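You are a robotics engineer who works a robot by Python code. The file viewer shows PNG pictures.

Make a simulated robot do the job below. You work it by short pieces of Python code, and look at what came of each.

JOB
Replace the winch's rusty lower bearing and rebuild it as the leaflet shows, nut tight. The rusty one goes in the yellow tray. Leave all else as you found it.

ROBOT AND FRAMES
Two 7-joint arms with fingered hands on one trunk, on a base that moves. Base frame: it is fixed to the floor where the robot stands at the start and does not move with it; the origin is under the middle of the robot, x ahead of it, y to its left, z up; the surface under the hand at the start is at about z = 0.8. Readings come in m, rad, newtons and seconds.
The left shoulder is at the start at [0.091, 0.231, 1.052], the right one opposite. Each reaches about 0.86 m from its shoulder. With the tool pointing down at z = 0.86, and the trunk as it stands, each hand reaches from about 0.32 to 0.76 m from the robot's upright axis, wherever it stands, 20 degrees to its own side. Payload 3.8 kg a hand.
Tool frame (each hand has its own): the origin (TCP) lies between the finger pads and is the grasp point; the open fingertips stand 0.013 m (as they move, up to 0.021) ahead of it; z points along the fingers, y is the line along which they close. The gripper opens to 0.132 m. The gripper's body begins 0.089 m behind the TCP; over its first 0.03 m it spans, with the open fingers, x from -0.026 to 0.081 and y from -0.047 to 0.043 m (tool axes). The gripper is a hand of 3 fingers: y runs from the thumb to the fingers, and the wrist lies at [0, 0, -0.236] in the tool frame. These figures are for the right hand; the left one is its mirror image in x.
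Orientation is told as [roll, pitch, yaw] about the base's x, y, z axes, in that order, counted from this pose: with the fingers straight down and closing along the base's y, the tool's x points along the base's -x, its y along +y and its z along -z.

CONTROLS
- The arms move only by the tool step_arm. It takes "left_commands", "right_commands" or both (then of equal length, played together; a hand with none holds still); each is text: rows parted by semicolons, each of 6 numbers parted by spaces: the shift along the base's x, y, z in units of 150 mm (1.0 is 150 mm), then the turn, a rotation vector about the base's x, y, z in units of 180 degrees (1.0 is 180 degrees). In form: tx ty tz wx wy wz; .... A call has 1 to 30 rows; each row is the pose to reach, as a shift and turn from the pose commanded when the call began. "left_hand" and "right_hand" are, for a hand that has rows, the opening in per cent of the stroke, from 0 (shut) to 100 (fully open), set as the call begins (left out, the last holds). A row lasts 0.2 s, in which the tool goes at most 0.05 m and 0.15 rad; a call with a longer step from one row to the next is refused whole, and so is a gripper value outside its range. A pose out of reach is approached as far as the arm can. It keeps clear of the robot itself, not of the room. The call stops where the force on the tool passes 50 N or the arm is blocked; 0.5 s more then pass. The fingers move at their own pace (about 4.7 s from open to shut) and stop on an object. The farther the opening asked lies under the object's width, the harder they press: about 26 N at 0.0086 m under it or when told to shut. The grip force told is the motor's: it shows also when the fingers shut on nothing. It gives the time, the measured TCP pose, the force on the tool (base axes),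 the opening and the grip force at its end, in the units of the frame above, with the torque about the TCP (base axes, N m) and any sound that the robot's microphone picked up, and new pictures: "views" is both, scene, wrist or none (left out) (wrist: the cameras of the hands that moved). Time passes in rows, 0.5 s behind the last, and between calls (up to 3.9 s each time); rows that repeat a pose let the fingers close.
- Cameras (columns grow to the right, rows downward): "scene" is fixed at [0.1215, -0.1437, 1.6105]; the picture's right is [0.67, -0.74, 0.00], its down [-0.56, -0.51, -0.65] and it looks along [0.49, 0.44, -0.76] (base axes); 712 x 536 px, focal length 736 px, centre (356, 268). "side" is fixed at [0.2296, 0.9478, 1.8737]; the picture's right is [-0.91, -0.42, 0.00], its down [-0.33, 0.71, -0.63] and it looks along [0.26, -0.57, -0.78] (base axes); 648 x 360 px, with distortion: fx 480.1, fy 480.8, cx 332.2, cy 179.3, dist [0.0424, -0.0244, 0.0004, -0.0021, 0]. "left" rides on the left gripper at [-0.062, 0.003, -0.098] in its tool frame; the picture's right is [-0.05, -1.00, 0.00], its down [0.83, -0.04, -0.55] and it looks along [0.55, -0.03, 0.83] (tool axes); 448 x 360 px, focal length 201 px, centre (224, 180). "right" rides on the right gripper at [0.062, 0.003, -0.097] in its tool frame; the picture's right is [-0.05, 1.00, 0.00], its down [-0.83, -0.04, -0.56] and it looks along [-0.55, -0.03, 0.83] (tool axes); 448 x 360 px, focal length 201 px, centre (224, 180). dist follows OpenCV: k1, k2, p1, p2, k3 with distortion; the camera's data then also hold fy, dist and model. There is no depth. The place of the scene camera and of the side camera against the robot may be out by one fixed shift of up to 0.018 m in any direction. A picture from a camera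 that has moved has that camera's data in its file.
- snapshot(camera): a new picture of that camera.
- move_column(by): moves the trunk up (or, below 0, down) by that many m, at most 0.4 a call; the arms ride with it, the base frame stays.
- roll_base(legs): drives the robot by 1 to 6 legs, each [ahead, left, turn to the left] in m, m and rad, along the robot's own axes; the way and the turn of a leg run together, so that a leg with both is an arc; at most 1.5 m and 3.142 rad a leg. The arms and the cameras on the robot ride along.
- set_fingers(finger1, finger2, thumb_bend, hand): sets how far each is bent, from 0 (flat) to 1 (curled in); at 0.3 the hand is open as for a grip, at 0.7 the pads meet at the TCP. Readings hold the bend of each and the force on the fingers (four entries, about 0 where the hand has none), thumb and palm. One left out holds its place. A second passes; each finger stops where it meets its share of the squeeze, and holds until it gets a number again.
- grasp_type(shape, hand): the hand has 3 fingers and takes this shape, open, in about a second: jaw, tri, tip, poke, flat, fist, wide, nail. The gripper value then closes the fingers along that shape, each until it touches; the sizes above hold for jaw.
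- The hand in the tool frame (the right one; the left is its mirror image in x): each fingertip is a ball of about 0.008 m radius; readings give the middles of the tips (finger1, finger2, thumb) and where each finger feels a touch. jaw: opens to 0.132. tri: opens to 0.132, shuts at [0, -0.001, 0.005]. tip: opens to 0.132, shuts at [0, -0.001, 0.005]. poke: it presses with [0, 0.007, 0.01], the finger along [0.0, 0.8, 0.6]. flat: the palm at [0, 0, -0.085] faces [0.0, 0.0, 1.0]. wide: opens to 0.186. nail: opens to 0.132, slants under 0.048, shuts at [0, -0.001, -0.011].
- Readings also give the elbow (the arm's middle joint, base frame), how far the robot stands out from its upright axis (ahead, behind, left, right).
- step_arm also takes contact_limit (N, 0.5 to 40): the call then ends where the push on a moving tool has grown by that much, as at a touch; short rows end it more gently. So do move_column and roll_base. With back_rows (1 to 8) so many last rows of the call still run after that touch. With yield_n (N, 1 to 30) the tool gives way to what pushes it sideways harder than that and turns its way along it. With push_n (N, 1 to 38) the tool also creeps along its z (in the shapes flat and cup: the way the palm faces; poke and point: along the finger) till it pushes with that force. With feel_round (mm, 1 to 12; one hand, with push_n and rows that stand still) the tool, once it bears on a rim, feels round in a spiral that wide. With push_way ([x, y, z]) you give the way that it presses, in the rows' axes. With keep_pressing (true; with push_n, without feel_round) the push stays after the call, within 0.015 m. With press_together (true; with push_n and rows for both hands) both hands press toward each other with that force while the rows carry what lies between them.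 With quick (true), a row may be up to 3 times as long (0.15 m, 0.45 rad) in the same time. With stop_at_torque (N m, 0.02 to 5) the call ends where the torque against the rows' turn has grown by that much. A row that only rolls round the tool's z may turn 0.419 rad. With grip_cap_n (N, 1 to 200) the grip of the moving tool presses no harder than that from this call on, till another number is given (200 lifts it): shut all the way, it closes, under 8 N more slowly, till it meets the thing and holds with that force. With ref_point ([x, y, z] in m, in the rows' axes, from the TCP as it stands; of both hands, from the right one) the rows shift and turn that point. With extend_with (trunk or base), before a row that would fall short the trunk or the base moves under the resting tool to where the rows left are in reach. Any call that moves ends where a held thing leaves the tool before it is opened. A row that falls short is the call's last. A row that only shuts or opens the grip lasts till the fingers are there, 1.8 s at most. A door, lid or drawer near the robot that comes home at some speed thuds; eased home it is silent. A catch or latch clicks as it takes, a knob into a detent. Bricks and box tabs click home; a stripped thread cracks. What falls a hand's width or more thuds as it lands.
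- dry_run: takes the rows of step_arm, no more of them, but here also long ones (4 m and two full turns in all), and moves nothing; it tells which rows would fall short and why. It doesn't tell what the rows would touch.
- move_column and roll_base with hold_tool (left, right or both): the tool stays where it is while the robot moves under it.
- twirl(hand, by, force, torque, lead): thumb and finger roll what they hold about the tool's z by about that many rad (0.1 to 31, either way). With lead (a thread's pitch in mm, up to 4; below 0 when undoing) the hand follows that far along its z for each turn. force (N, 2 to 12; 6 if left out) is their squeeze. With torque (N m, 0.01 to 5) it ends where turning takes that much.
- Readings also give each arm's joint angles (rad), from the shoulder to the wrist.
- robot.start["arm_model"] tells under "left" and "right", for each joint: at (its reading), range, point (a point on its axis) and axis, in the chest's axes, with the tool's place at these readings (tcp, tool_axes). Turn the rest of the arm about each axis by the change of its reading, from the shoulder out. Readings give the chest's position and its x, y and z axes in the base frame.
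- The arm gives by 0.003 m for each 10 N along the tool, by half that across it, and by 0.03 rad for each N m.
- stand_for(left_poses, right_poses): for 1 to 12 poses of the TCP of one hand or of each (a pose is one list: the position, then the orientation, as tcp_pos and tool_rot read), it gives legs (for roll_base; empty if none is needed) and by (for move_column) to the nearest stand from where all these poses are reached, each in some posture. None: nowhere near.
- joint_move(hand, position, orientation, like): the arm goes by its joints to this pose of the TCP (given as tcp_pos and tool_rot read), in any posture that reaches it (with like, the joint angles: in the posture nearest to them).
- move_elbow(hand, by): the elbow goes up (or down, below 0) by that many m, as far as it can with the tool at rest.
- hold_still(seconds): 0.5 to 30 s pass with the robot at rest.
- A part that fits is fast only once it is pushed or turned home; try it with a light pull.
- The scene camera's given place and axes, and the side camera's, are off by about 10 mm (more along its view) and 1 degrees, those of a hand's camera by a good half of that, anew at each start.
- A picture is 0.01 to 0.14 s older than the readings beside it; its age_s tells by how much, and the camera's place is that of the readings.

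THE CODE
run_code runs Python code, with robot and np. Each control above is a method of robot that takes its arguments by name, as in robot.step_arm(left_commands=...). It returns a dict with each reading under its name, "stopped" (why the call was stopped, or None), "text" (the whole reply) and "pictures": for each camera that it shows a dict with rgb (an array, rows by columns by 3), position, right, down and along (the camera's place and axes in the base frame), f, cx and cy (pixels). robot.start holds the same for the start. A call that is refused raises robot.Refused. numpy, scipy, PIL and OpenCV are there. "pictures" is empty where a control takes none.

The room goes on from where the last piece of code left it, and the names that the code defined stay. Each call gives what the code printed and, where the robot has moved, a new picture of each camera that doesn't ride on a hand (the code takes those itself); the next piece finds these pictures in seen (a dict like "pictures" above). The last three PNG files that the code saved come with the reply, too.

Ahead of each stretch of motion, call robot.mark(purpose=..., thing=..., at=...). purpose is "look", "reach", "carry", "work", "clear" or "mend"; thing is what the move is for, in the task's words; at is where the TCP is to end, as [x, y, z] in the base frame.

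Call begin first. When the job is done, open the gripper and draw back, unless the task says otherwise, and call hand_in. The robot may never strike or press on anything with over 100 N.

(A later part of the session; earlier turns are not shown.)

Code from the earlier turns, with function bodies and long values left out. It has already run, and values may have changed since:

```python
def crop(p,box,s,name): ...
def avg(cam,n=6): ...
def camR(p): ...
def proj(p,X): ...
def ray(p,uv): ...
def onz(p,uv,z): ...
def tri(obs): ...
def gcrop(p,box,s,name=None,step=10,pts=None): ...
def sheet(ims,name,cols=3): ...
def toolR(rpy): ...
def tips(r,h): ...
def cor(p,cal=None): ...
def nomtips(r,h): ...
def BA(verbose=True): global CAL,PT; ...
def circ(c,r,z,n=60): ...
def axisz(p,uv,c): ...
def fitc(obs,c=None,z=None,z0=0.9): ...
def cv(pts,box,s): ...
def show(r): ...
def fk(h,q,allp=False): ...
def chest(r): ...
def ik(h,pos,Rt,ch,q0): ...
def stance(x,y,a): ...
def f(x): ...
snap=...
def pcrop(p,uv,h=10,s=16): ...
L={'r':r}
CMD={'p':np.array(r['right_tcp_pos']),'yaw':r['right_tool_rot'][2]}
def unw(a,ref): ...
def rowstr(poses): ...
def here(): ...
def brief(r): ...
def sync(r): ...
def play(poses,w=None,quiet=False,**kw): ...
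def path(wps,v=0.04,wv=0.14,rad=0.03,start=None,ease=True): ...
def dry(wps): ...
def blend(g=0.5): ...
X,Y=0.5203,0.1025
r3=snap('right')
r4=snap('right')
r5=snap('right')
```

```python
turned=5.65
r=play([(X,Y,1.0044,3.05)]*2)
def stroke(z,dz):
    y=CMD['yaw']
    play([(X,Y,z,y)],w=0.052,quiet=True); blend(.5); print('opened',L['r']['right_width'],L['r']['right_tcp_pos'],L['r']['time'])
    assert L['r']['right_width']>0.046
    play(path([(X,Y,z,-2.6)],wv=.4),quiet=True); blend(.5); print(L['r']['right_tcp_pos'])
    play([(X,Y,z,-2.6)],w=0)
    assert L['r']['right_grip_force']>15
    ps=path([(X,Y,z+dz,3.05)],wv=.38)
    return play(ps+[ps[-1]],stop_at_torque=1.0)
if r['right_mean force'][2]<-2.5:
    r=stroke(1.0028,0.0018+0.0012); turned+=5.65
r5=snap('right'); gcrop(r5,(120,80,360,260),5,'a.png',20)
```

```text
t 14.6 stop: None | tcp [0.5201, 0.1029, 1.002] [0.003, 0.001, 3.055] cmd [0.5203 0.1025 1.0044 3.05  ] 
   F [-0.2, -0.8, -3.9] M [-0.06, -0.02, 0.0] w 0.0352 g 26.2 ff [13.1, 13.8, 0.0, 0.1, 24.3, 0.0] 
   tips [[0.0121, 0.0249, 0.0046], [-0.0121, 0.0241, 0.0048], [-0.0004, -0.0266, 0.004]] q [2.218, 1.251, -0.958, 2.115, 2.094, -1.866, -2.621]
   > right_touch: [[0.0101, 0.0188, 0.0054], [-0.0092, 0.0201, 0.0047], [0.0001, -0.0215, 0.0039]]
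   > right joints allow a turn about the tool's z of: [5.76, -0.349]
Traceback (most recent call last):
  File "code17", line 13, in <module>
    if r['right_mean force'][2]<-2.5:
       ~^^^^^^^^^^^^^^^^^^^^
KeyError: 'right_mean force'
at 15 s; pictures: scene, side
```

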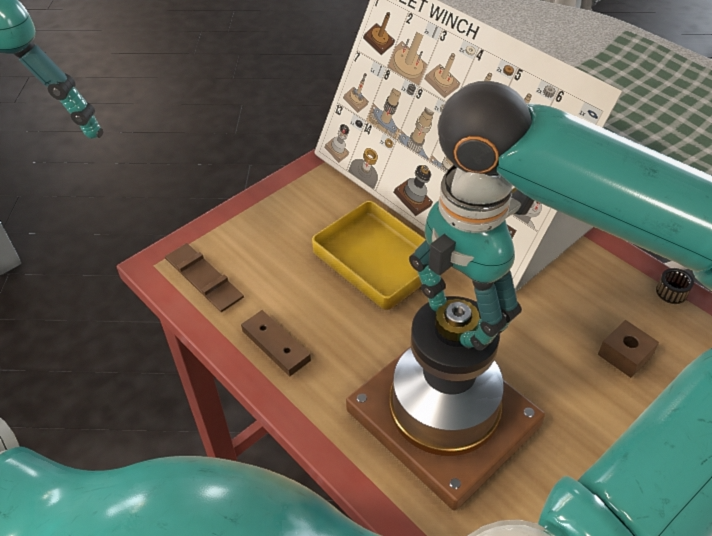

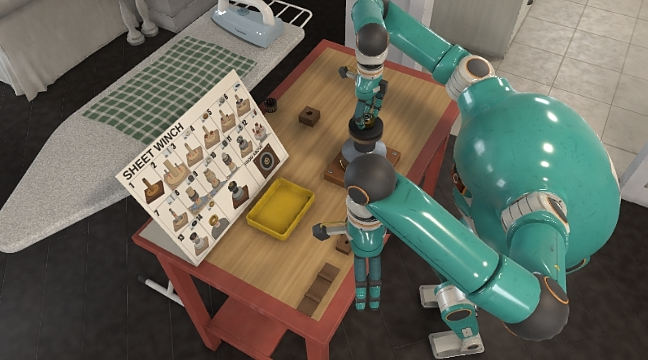

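```python
def stroke(z,dz):
    y=CMD['yaw']
    play([here()],w=0.052,quiet=True); blend(.5); print('opened',L['r']['right_width'],L['r']['right_tcp_pos'],L['r']['time'])
    assert L['r']['right_width']>0.044
    play(path([(X,Y,z,-2.6)],wv=.4),quiet=True); blend(.5); print(L['r']['right_tcp_pos'])
    play([here()],w=0)
    assert L['r']['right_grip_force']>15
    ps=path([(X,Y,CMD['p'][2]+dz,3.05)],wv=.38)
    return play(ps,stop_at_torque=1.0)
r=stroke(1.0026,0.0018+0.0016); turned+=5.65
r5=snap('right'); gcrop(r5,(120,80,360,260),5,'a.png',20)
```

```text
opened 0.0526 [0.519, 0.1036, 1.0052] 15.8
[0.5207, 0.103, 1.0029]
t 21.3 stop: None | tcp [0.5208, 0.1028, 1.0024] [-0.001, -0.002, -2.595] cmd [ 0.5205  0.1027  1.0027 -2.601 ] 
   F [-0.2, -0.6, 0.2] M [-0.04, -0.03, 0.09] w 0.0363 g 26.3 ff [11.1, 12.0, 0.0, 0.1, 22.4, 0.0] 
   tips [[0.012, 0.0232, 0.0047], [-0.0116, 0.0238, 0.0046], [-0.0001, -0.0291, 0.0037]] q [2.683, 1.351, -1.562, 2.126, 2.19, -1.597, 2.85]
   > right_mean force: [-0.01, -0.07, 0.32]
   > right_touch: [[0.0096, 0.0179, 0.0055], [-0.0102, 0.0195, 0.0043], [0.0014, -0.0227, 0.0031]]
   > right joints allow a turn about the tool's z of: [0.175, -6.109]
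t 25.0 stop: None | tcp [0.5209, 0.102, 1.0034] [0.003, -0.005, 3.053] cmd [0.5203 0.1025 1.0061 3.05  ] 
   F [-3.8, 0.9, -2.9] M [-0.07, -0.02, -0.03] w 0.0354 g 26.0 ff [12.0, 13.0, 0.0, 0.0, 25.2, 0.0] 
   tips [[0.012, 0.0232, 0.0047], [-0.0116, 0.0238, 0.0046], [0.0003, -0.0276, 0.0042]] q [2.208, 1.253, -0.948, 2.108, 2.098, -1.873, -2.625]
   > right_touch: [[0.0097, 0.0193, 0.005], [-0.0097, 0.018, 0.0046], [0.001, -0.0227, 0.0039]]
   > right joints allow a turn about the tool's z of: [5.76, -0.349]
at 25 s; pictures: scene, side, a.png
```

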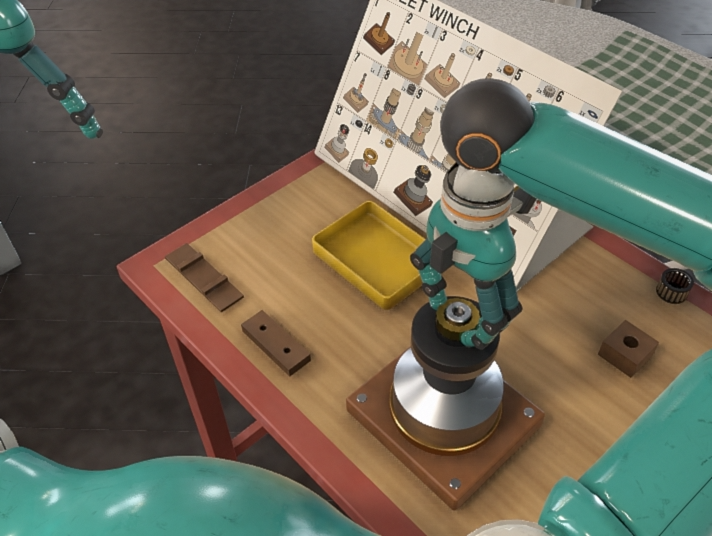

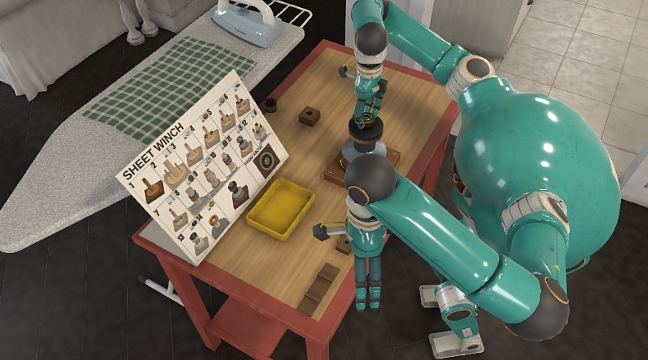

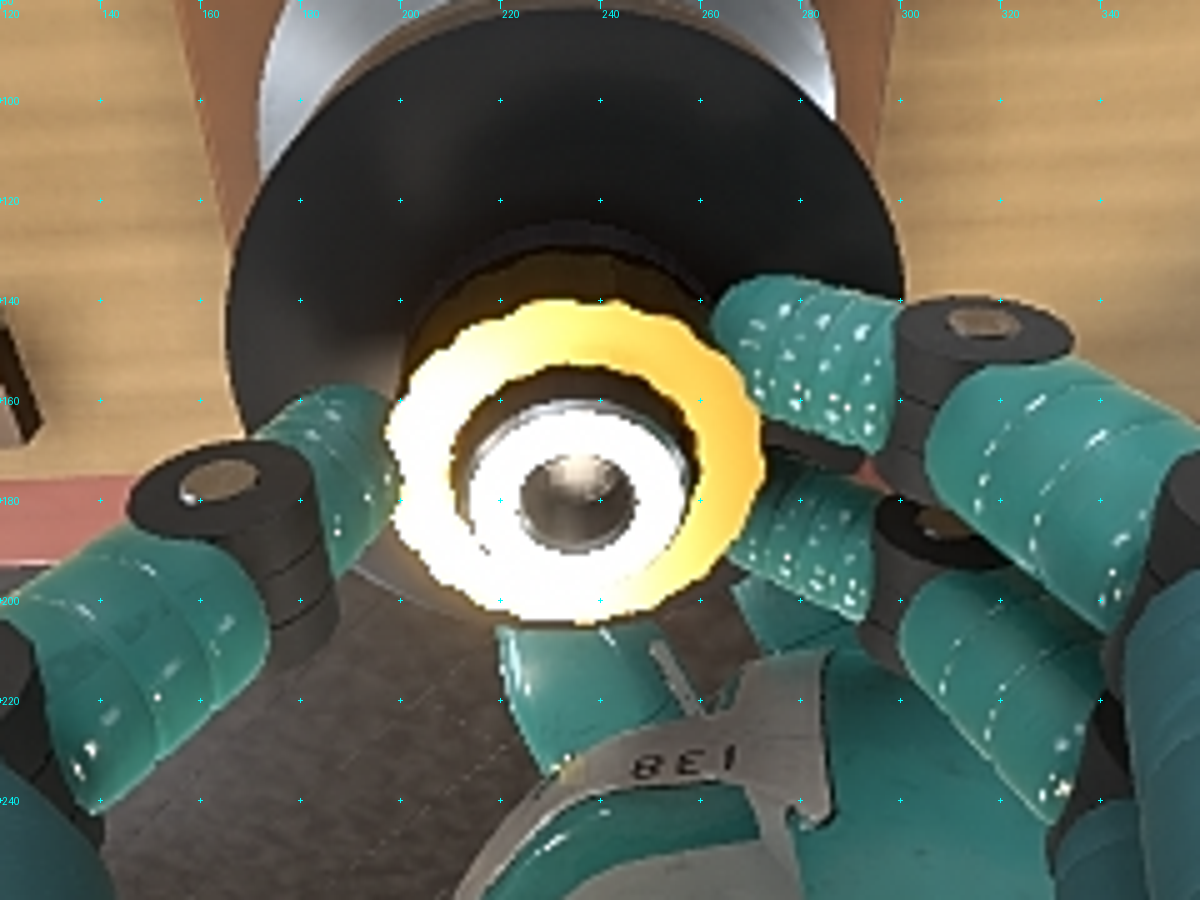

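```python
r=stroke(1.0048,0.0018+0.0028); turned+=5.65
r5=snap('right'); gcrop(r5,(120,80,360,260),5,'a.png',20)
```

```text
opened 0.052 [0.521, 0.1021, 1.0034] 26.6
[0.5212, 0.1019, 1.0044]
t 31.7 stop: None | tcp [0.5214, 0.1017, 1.0039] [0.002, 0.0, -2.603] cmd [ 0.5208  0.1022  1.0046 -2.603 ] 
   F [1.1, 0.4, -0.3] M [-0.01, 0.03, -0.06] w 0.037 g 25.9 ff [11.9, 12.7, 0.0, 0.0, 22.7, 0.0] 
   tips [[0.0123, 0.0226, 0.0052], [-0.0119, 0.0232, 0.0044], [-0.0002, -0.0289, 0.0035]] q [2.679, 1.351, -1.552, 2.121, 2.192, -1.607, 2.861]
   > right_mean force: [0.37, -0.09, 0.11]
   > right_touch: [[0.0087, 0.0181, 0.0046], [-0.0092, 0.018, 0.0049], [-0.0008, -0.0245, 0.0033]]
   > right joints allow a turn about the tool's z of: [0.175, -6.109]
t 35.3 stop: None | tcp [0.5194, 0.1021, 1.009] [0.004, 0.0, 3.05] cmd [0.5203 0.1025 1.0092 3.05  ] 
   F [-0.9, -1.5, -3.8] M [-0.07, 0.01, -0.06] w 0.0359 g 26.1 ff [13.0, 14.0, 0.1, 0.0, 23.5, 0.0] 
   tips [[0.0117, 0.0223, 0.0043], [-0.0119, 0.0233, 0.0051], [0.0001, -0.0284, 0.0028]] q [2.248, 1.262, -0.981, 2.108, 2.11, -1.861, -2.627]
   > right_touch: [[0.0092, 0.019, 0.0053], [-0.0083, 0.0185, 0.0057], [-0.001, -0.023, 0.0029]]
   > right joints allow a turn about the tool's z of: [5.76, -0.349]
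at 35 s; pictures: scene, side, a.png
```

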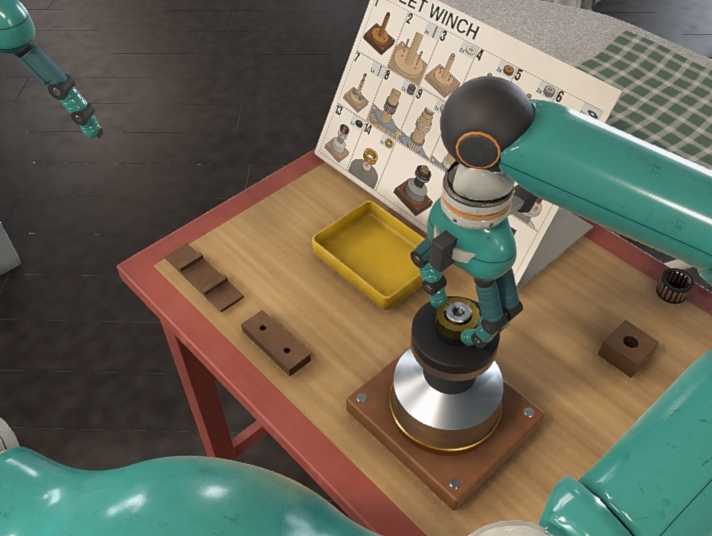

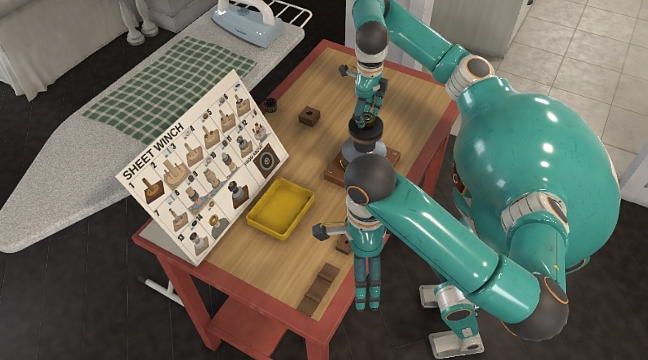

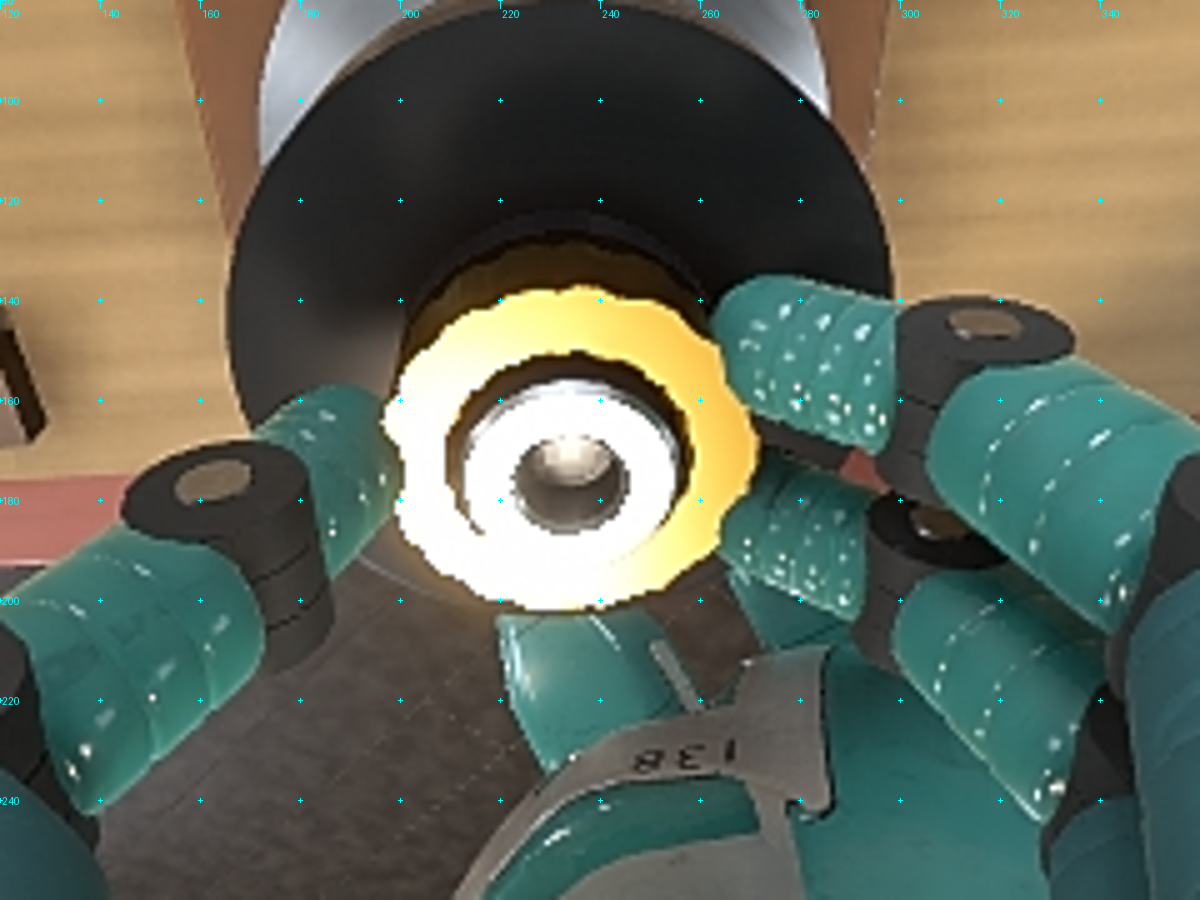

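```python
r=stroke(1.005,0.0014+0.002); turned+=5.65
r5=snap('right'); gcrop(r5,(120,80,360,260),5,'a.png',20)
```

```text
opened 0.0531 [0.5202, 0.1024, 1.0088] 36.5
[0.5199, 0.1016, 1.0074]
t 41.8 stop: None | tcp [0.5196, 0.1017, 1.0069] [0.0, -0.001, -2.597] cmd [ 0.5201  0.1021  1.0062 -2.599 ] 
   F [-0.7, 0.5, 0.1] M [-0.01, -0.01, 0.02] w 0.0369 g 25.3 ff [12.1, 12.0, 0.1, 0.1, 24.6, 0.0] 
   tips [[0.0113, 0.0232, 0.0051], [-0.0118, 0.0237, 0.0047], [-0.0002, -0.0279, 0.0029]] q [2.712, 1.351, -1.581, 2.121, 2.204, -1.599, 2.845]
   > right_mean force: [-0.06, -0.04, 0.13]
   > right_touch: [[0.009, 0.0195, 0.0051], [-0.0099, 0.0175, 0.0054], [0.0003, -0.0224, 0.0028]]
   > right joints allow a turn about the tool's z of: [0.175, -6.109]
t 45.5 stop: None | tcp [0.519, 0.1015, 1.0074] [-0.002, -0.002, 3.059] cmd [0.5203 0.1025 1.0096 3.05  ] 
   F [-3.9, 0.9, -3.4] M [-0.03, 0.01, 0.01] w 0.0366 g 26.3 ff [11.4, 13.6, 0.0, 0.0, 24.9, 0.0] 
   tips [[0.0113, 0.0232, 0.0051], [-0.0118, 0.0237, 0.0047], [-0.0002, -0.0279, 0.0029]] q [2.243, 1.265, -0.976, 2.11, 2.108, -1.857, -2.637]
   > right_touch: [[0.0099, 0.0192, 0.0057], [-0.0095, 0.0187, 0.0054], [0.0001, -0.0227, 0.0037]]
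   > right joints allow a turn about the tool's z of: [5.76, -0.349]
at 45 s; pictures: scene, side, a.png
```

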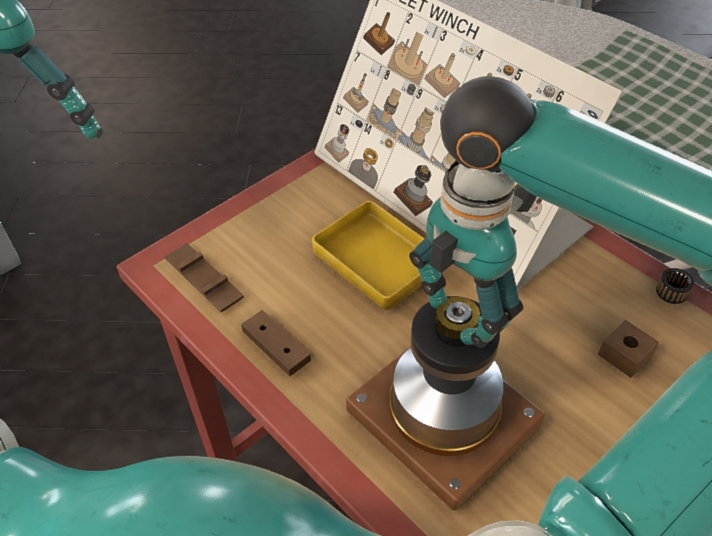

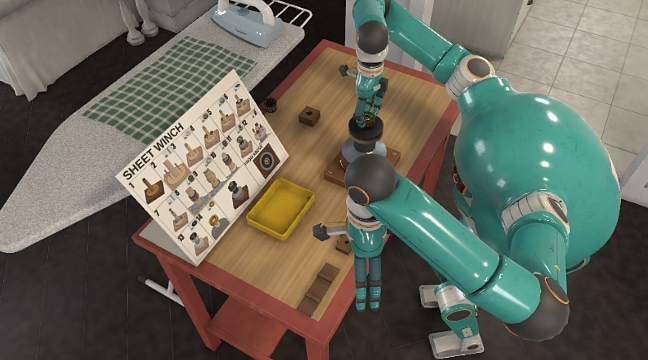

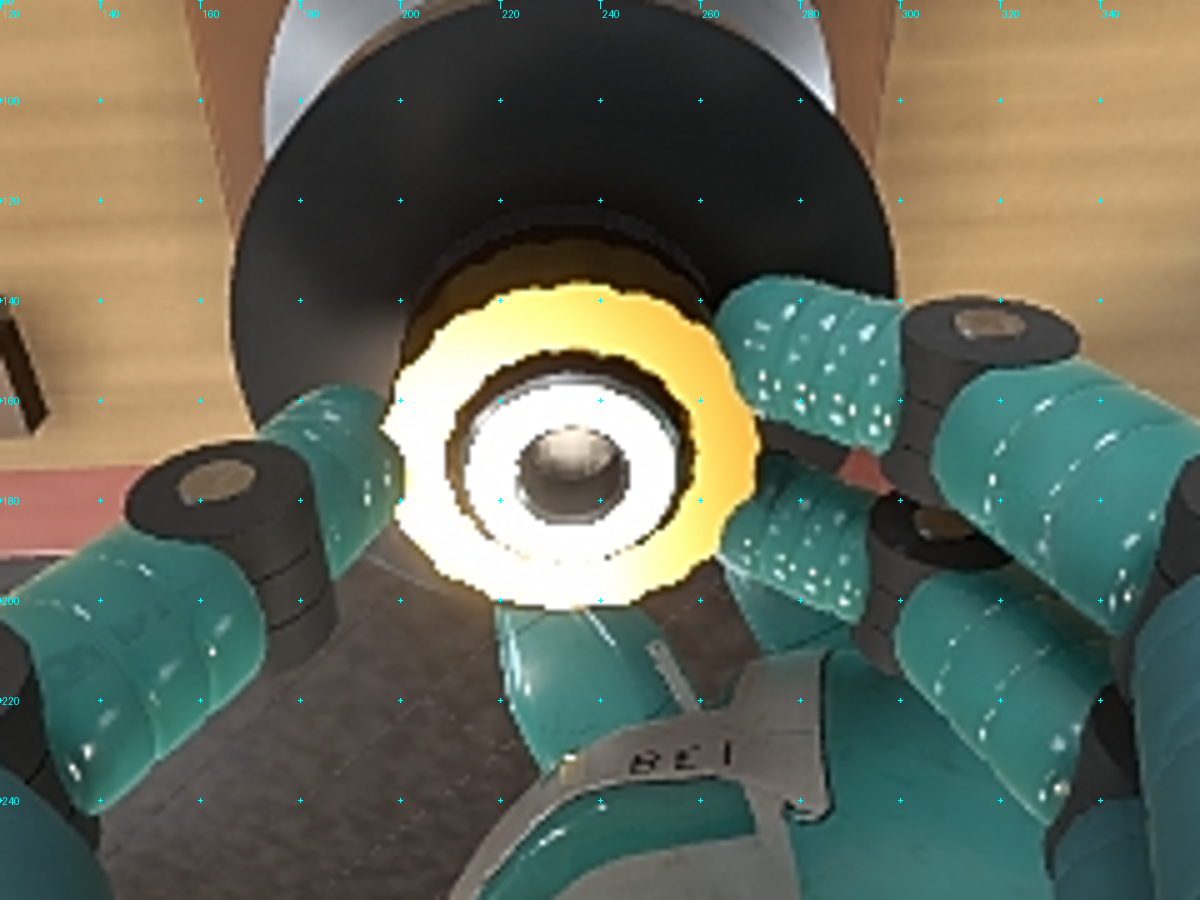

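```python
r=play([(X-.0005,Y,1.0115,3.05),(X-.0005,Y,1.0135,3.05)],contact_limit=5)
r6=snap('right'); sheet([gcrop(p,(190,120,280,210),7,None,10) for p in (r3,r4,r5,r6)],'a.png',2)
```

```text
t 46.5 stop: stopped in row 2 (right hand): the force on the tool changed by as much as was asked; the commanded pose now lies on the row's line, as far along as the tool got | tcp [0.5187, 0.1015, 1.0074] [0.004, -0.004, 3.057] cmd [0.5187 0.1015 1.0074 3.057 ] 
   F [-1.3, 0.2, -2.5] M [-0.01, 0.01, 0.0] w 0.0367 g 25.9 ff [12.3, 12.5, 0.0, 0.0, 24.4, 0.0] 
   tips [[0.0113, 0.0232, 0.0051], [-0.0118, 0.0237, 0.0047], [-0.0002, -0.0279, 0.0029]] q [2.241, 1.26, -0.976, 2.107, 2.112, -1.862, -2.632]
   > right_touch: [[0.01, 0.019, 0.0052], [-0.0102, 0.0198, 0.0045], [0.0006, -0.0222, 0.0028]]
   > right joints allow a turn about the tool's z of: [5.76, -0.349]
   > stopped in row 2 (right hand): the force on the tool changed by as much as was asked; the commanded pose now lies on the row's line, as far along as the tool got
at 47 s; pictures: scene, side, a.png
```

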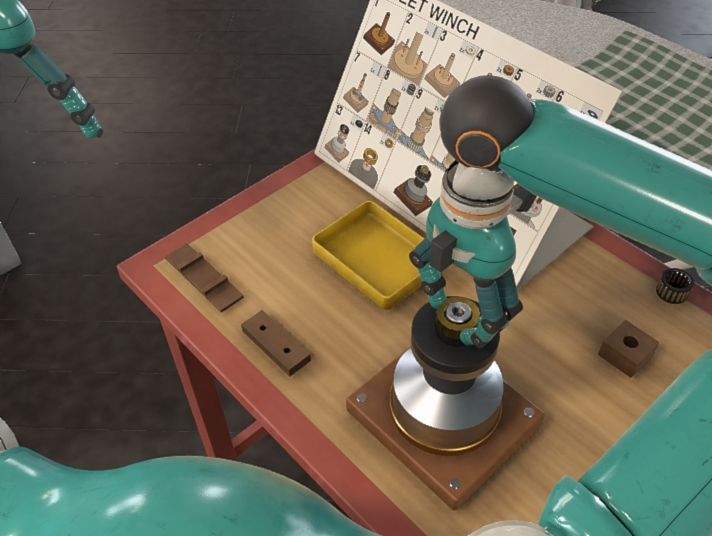

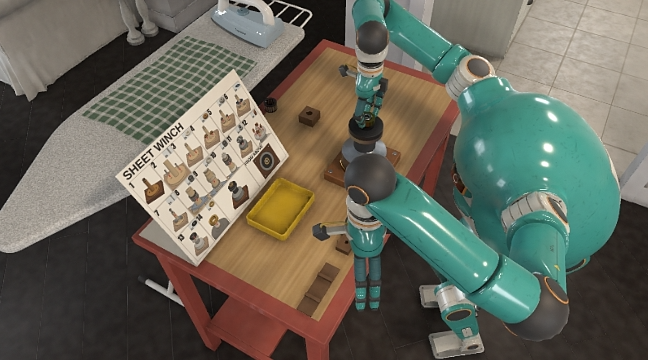

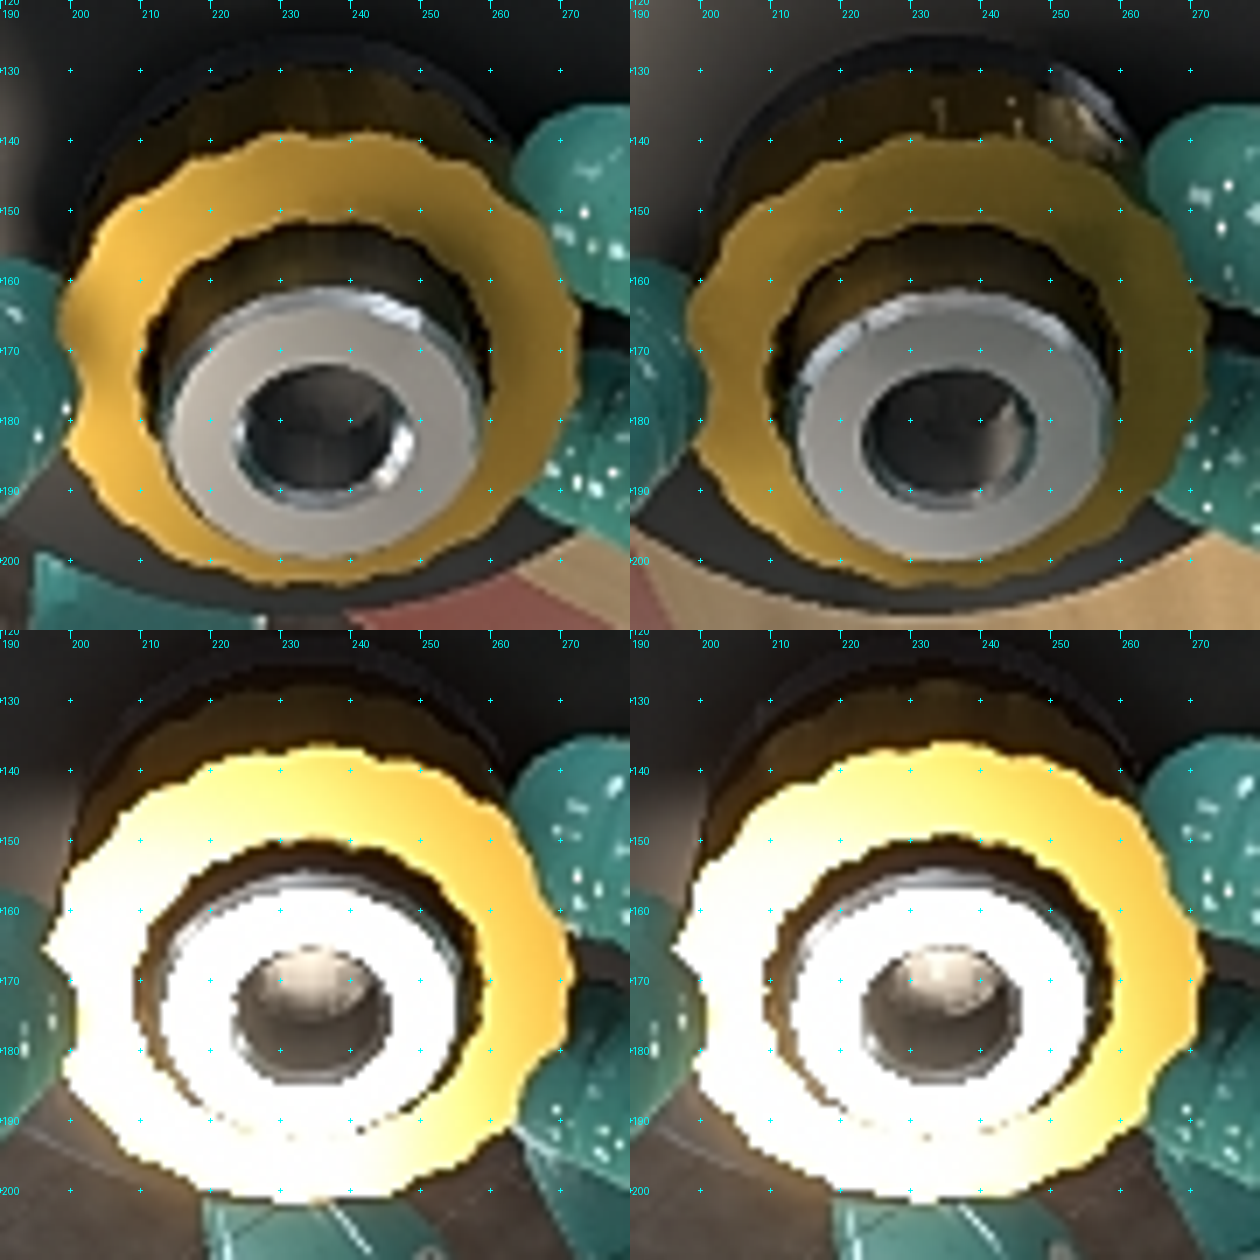

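```python
def stroke2(z):
    play([here()],w=0.052,quiet=True); blend(.7); print('opened',L['r']['right_width'],L['r']['right_tcp_pos'],L['r']['time'])
    assert L['r']['right_width']>0.044
    play(path([(X,Y,z,-2.6)],wv=.4),quiet=True); blend(.5); print(L['r']['right_tcp_pos'])
    play([(X,Y,z,-2.6)],w=0)
    if L['r']['right_grip_force']<15: play([here()],w=0)
    assert L['r']['right_grip_force']>15
    ps=path([(X,Y,CMD['p'][2],3.05)],wv=.38)
    return play(ps,push_n=3,push_way=[0,0,1])
r=stroke2(1.006); turned+=5.65
r5=snap('right'); gcrop(r5,(120,80,360,260),5,'a.png',20)
```

```text
opened 0.0525 [0.5179, 0.1017, 1.0096] 47.8
[0.5217, 0.1027, 1.0056]
t 51.9 stop: None | tcp [0.5216, 0.1029, 1.0057] [-0.003, -0.001, -2.604] cmd [ 0.5203  0.1025  1.006  -2.6   ] 
   F [-0.9, 0.6, -0.1] M [0.05, -0.01, 0.0] w 0.0412 g 0.0 ff [0.0, 0.3, 0.0, 0.0, 1.0, 0.0] 
   tips [[0.012, 0.028, 0.0047], [-0.012, 0.0279, 0.0057], [-0.0003, -0.0298, 0.0039]] q [2.71, 1.346, -1.588, 2.115, 2.199, -1.592, 2.848]
   > right_touch: [-, -, [-0.0021, -0.022, 0.0038]]
   > right joints allow a turn about the tool's z of: [0.175, -6.109]
t 52.6 stop: None | tcp [0.5219, 0.1031, 1.0054] [-0.003, -0.001, -2.604] cmd [ 0.5203  0.1025  1.006  -2.6   ] 
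   F [0.9, -0.6, -0.5] M [-0.04, 0.0, -0.01] w 0.037 g 18.4 ff [6.4, 8.2, 0.1, 0.0, 14.8, 0.0] 
   tips [[0.0126, 0.0228, 0.0057], [-0.0119, 0.0259, 0.0048], [0.0, -0.0278, 0.0045]] q [2.71, 1.346, -1.588, 2.115, 2.197, -1.592, 2.848]
   > right_mean force: [0.66, 0.01, 0.5]
   > right_touch: [[0.0082, 0.0194, 0.0045], [-0.0099, 0.0205, 0.0057], [-0.0002, -0.0221, 0.0035]]
   > right joints allow a turn about the tool's z of: [0.175, -6.109]
t 56.6 stop: None | tcp [0.5224, 0.104, 1.009] [-0.001, -0.004, 3.051] cmd [0.5224 0.104  1.009  3.051 ] 
   F [0.6, 0.4, -1.3] M [0.01, 0.01, -0.02] w 0.0355 g 25.9 ff [10.8, 14.2, 0.1, 0.1, 24.0, 0.0] 
   tips [[0.0126, 0.0228, 0.0057], [-0.0121, 0.0253, 0.0051], [0.0, -0.0271, 0.0042]] q [2.049, 1.138, -0.702, 2.086, 2.058, -2.03, -2.538]
   > right_touch: [[0.0091, 0.0181, 0.0051], [-0.01, 0.0195, 0.0051], [-0.0016, -0.0223, 0.004]]
   > right joints allow a turn about the tool's z of: [5.76, -0.349]
at 57 s; pictures: scene, side, a.png
```

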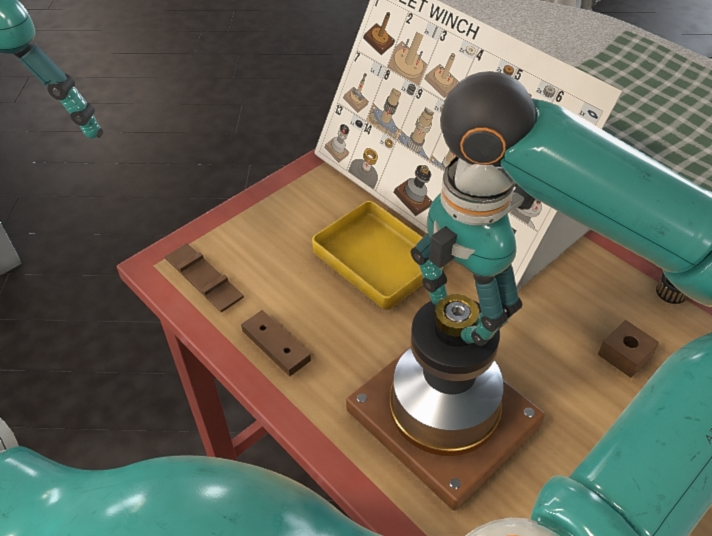

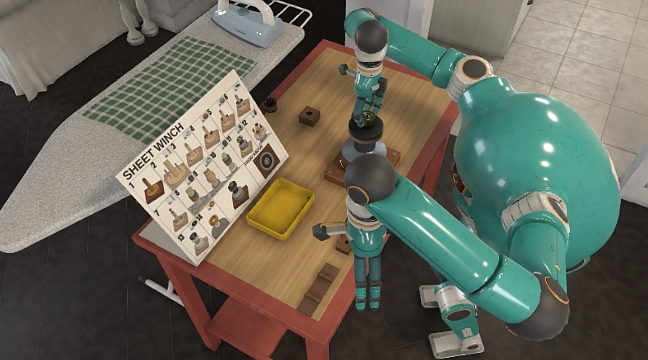

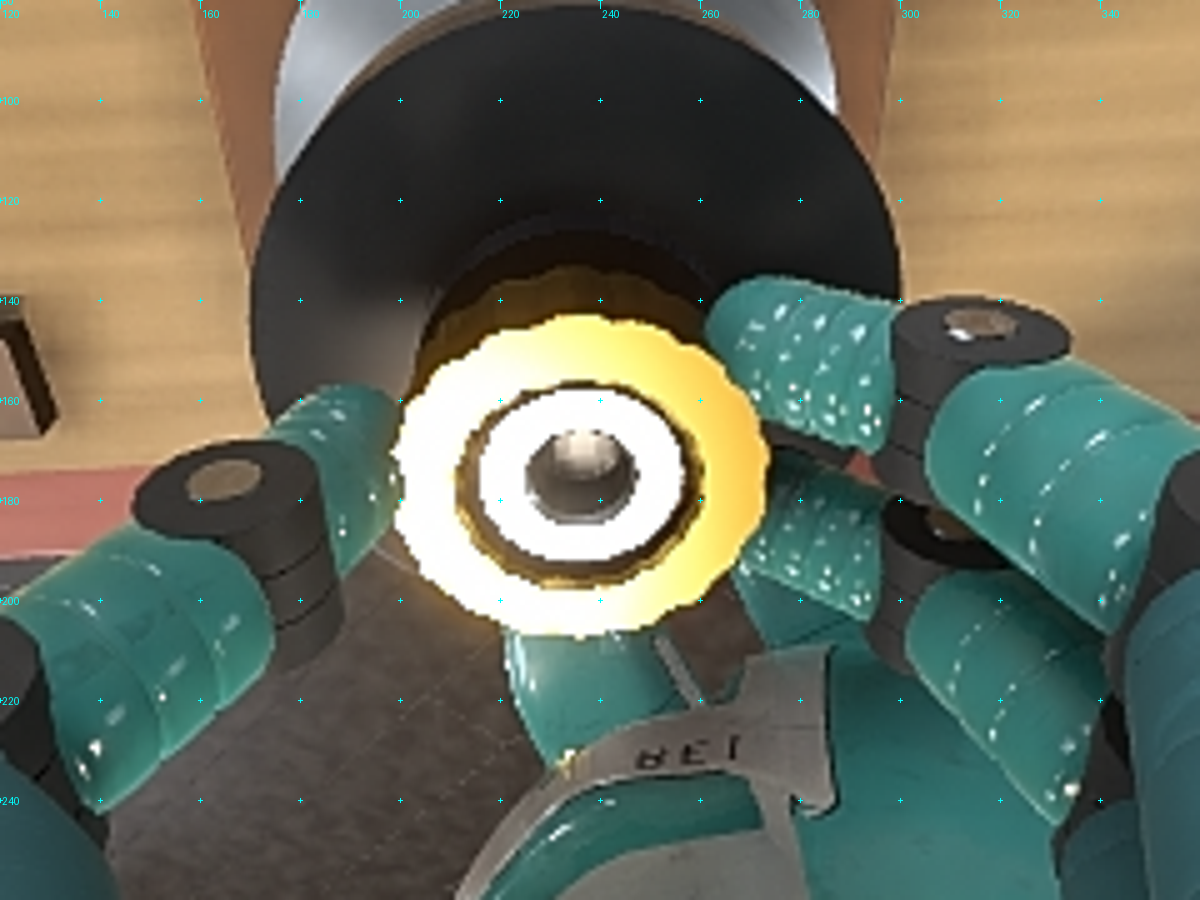

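```python
NUT=np.array([0.66,0.045])
robot.mark(purpose='carry',thing='winch nut',at=[*NUT,0.813])
h=here()
r=play([h+[-.0003,-.0003,.004,0],h+[-.0006,-.0005,.009,0],h+[-.001,-.0007,.014,0],h+[-.001,-.0007,.019,0],h+[-.001,-.0007,.024,0]],contact_limit=7)
r5=snap('right'); gcrop(r5,(120,80,360,260),5,'a.png',20)
```

```text
t 57.9 stop: None | tcp [0.5194, 0.1016, 1.0342] [0.0, -0.004, 3.047] cmd [0.5214 0.1033 1.033  3.051 ] 
   F [-0.2, -0.4, -1.5] M [0.01, 0.02, -0.02] w 0.0355 g 25.5 ff [10.8, 14.2, 0.1, 0.1, 24.1, 0.0] 
   tips [[0.0126, 0.0228, 0.0057], [-0.0121, 0.0253, 0.0051], [0.0, -0.0271, 0.0042]] q [2.241, 1.222, -0.887, 2.046, 2.138, -1.95, -2.604]
   > right_touch: [[0.0092, 0.0183, 0.0054], [-0.0098, 0.0198, 0.0052], [-0.001, -0.0224, 0.0036]]
   > right joints allow a turn about the tool's z of: [5.76, -0.349]
at 58 s; pictures: scene, side, a.png
```

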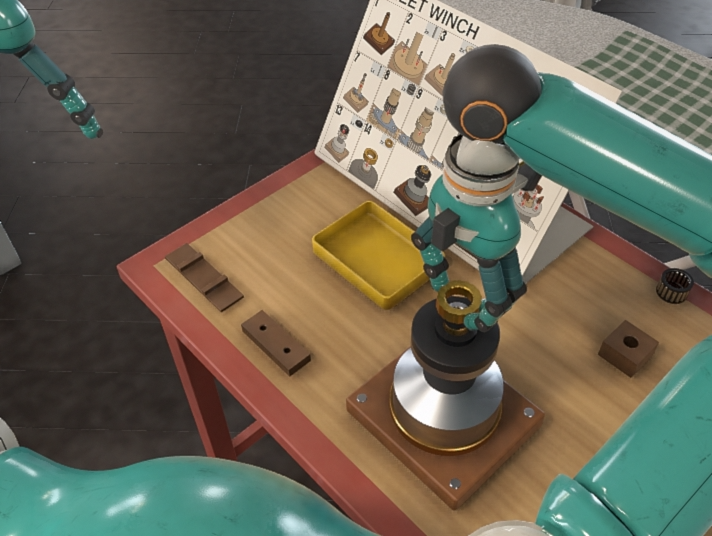

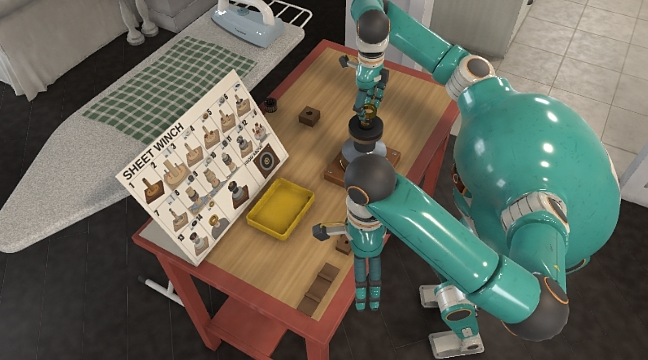

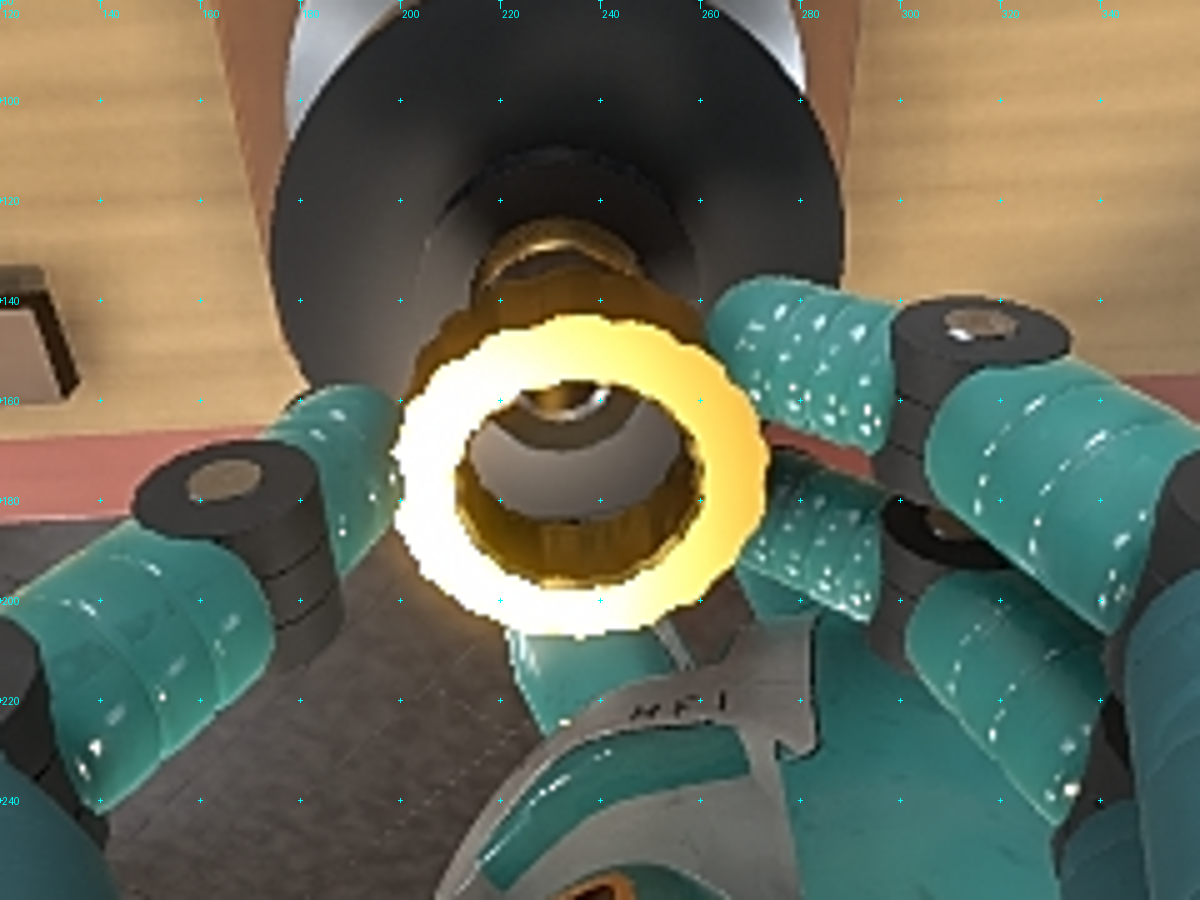

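```python
blend(.7)
NUT=np.array([0.75,-0.11])
robot.mark(purpose='carry',thing='winch nut',at=[*NUT,0.813])
ps=path([(0.60,0.03,1.04,2.5),(*NUT,0.90,1.55),(*NUT,0.826,1.5)],v=.04,rad=.05)
print(len(ps)); t=robot.dry_run(right_commands=rowstr(ps))['text']; print(t)
assert 'every row' in t
play(ps); blend(.6)
def touch(xy,z,lim=3,step=.004,**kw):
    return play(path([(xy[0],xy[1],z,CMD['yaw'])],v=step,ease=False),contact_limit=lim,**kw)
r=touch(NUT,0.808)
r5=snap('right'); gcrop(r5,(120,80,360,260),5,'a.png',20)
```

```text
14
every row is in reach
right fingertips at the last pose, as now bent (base frame): [[0.726, -0.12, 0.821], [0.726, -0.096, 0.821], [0.777, -0.111, 0.822]]
t 61.2 stop: None | tcp [0.7519, -0.1085, 0.8255] [0.002, 0.001, 1.506] cmd [ 0.75  -0.11   0.826  1.5  ] 
   F [-0.3, 0.7, -0.8] M [0.0, 0.01, 0.02] w 0.0355 g 26.1 ff [10.7, 14.2, 0.1, 0.0, 24.2, 0.0] 
   tips [[0.0126, 0.0228, 0.0057], [-0.0121, 0.0253, 0.0051], [0.0, -0.0271, 0.0042]] q [1.712, 1.789, -1.25, 1.756, 1.773, -1.428, -2.176]
   > right_touch: [[0.009, 0.0184, 0.0052], [-0.0106, 0.0197, 0.0047], [-0.0003, -0.0223, 0.004]]
   > right joints allow a turn about the tool's z of: [5.061, -0.698]
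t 62.8 stop: stopped in row 5 (right hand): the force on the tool changed by as much as was asked; the commanded pose now lies on the row's line, as far along as the tool got | tcp [0.7499, -0.1107, 0.8151] [0.002, 0.0, 1.506] cmd [ 0.7499 -0.1107  0.8151  1.506 ] 
   F [-0.2, -0.7, -0.3] M [0.0, 0.05, 0.0] w 0.0358 g 25.9 ff [10.8, 16.1, 0.0, 0.1, 24.5, 0.0] 
   tips [[0.0126, 0.0228, 0.0057], [-0.0121, 0.0253, 0.0051], [0.0, -0.0271, 0.0042]] q [1.688, 1.794, -1.257, 1.768, 1.768, -1.396, -2.175]
   > right_touch: [[0.0087, 0.0179, 0.004], [-0.0108, 0.0214, 0.0061], [-0.0009, -0.0222, 0.0042]]
   > right joints allow a turn about the tool's z of: [5.061, -0.698]
   > stopped in row 5 (right hand): the force on the tool changed by as much as was asked; the commanded pose now lies on the row's line, as far along as the tool got
at 63 s; pictures: scene, side, a.png
```

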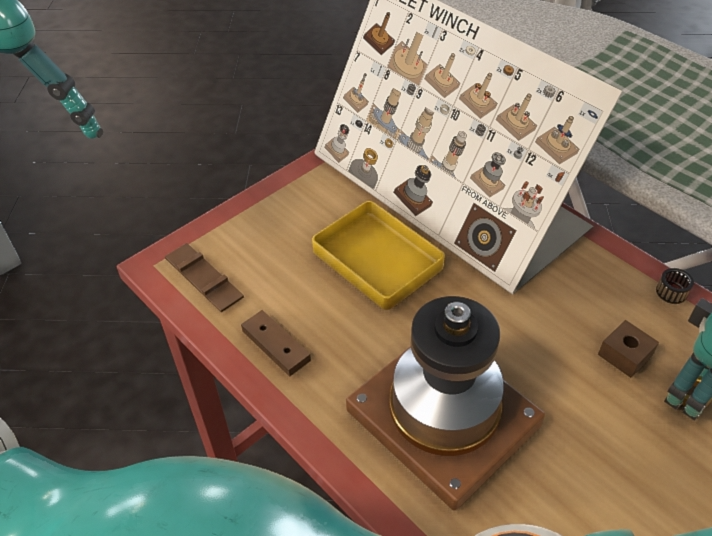

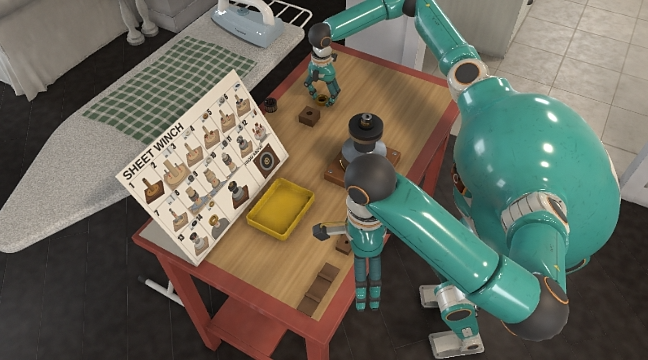

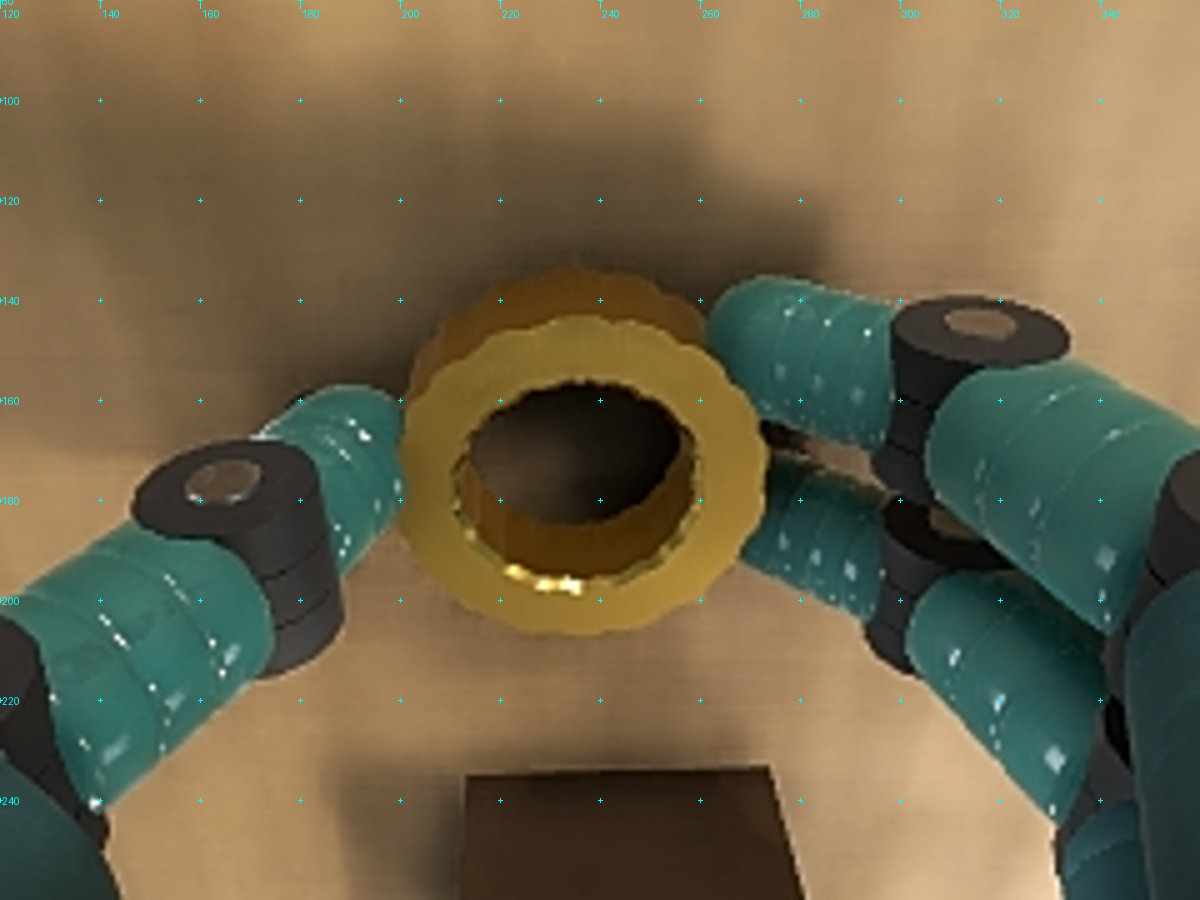

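```python
s3=snap('scene',8); d3=snap('side',8)
robot.mark(purpose='clear',thing='winch nut',at=[*NUT,0.86])
play([here()],w=0.056); blend(.6); NUTPOSE=here().copy()
pnut=snap('right')
robot.mark(purpose='reach',thing='winch cap',at=[X,Y,0.976])
ps=path([(*NUT,0.90,1.5),(0.64,0.0,1.03,0.9),(X,Y,1.035,0.3)],v=.04,rad=.05)
play(ps,w=0.112); blend(.6)
r7=snap('right'); gcrop(r7,(0,0,448,360),3,'a.png',20)
A=(X,Y)
gcrop(s3,(400,285,510,400),11,'b.png',10,np.vstack([proj(cor(s3),circ(A,.045,z,120)) for z in (.976,.964,.953)]))
gcrop(pnut,(120,80,360,260),4,'c.png',20)
```

```text
t 64.3 stop: None | tcp [0.7487, -0.1104, 0.8141] [0.002, 0.001, 1.506] cmd [ 0.7499 -0.1107  0.8151  1.506 ] 
   F [0.2, -0.1, 0.0] M [0.0, 0.0, 0.01] w 0.0585 g 0.2 ff [0.1, 0.2, 0.0, 0.1, 0.0, 0.0] 
   tips [[0.0121, 0.0364, 0.0051], [-0.0115, 0.0395, 0.0046], [-0.0002, -0.0373, 0.0039]] q [1.688, 1.794, -1.257, 1.772, 1.766, -1.395, -2.169]
   > right_mean force: [0.25, -0.17, 0.43]
   > right_touch: [-, [-0.0122, 0.0412, 0.0144], -]
   > right joints allow a turn about the tool's z of: [5.061, -0.698]
t 67.3 stop: None | tcp [0.5216, 0.1034, 1.0345] [-0.005, -0.006, 0.293] cmd [0.5203 0.1025 1.035  0.3   ] 
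   F [0.0, 0.3, 0.0] M [-0.01, -0.01, -0.02] w 0.1113 g 0.1 ff [0.0, 0.0, 0.1, 0.0, 0.0, 0.0] 
   tips [[0.0117, 0.0639, 0.0062], [-0.012, 0.0637, 0.0048], [-0.0003, -0.0646, 0.0039]] q [2.395, 1.274, -1.093, 2.046, 2.162, -1.854, 0.084]
   > right joints allow a turn about the tool's z of: [3.142, -3.142]
at 67 s; pictures: scene, side, a.png, b.png, c.png
```

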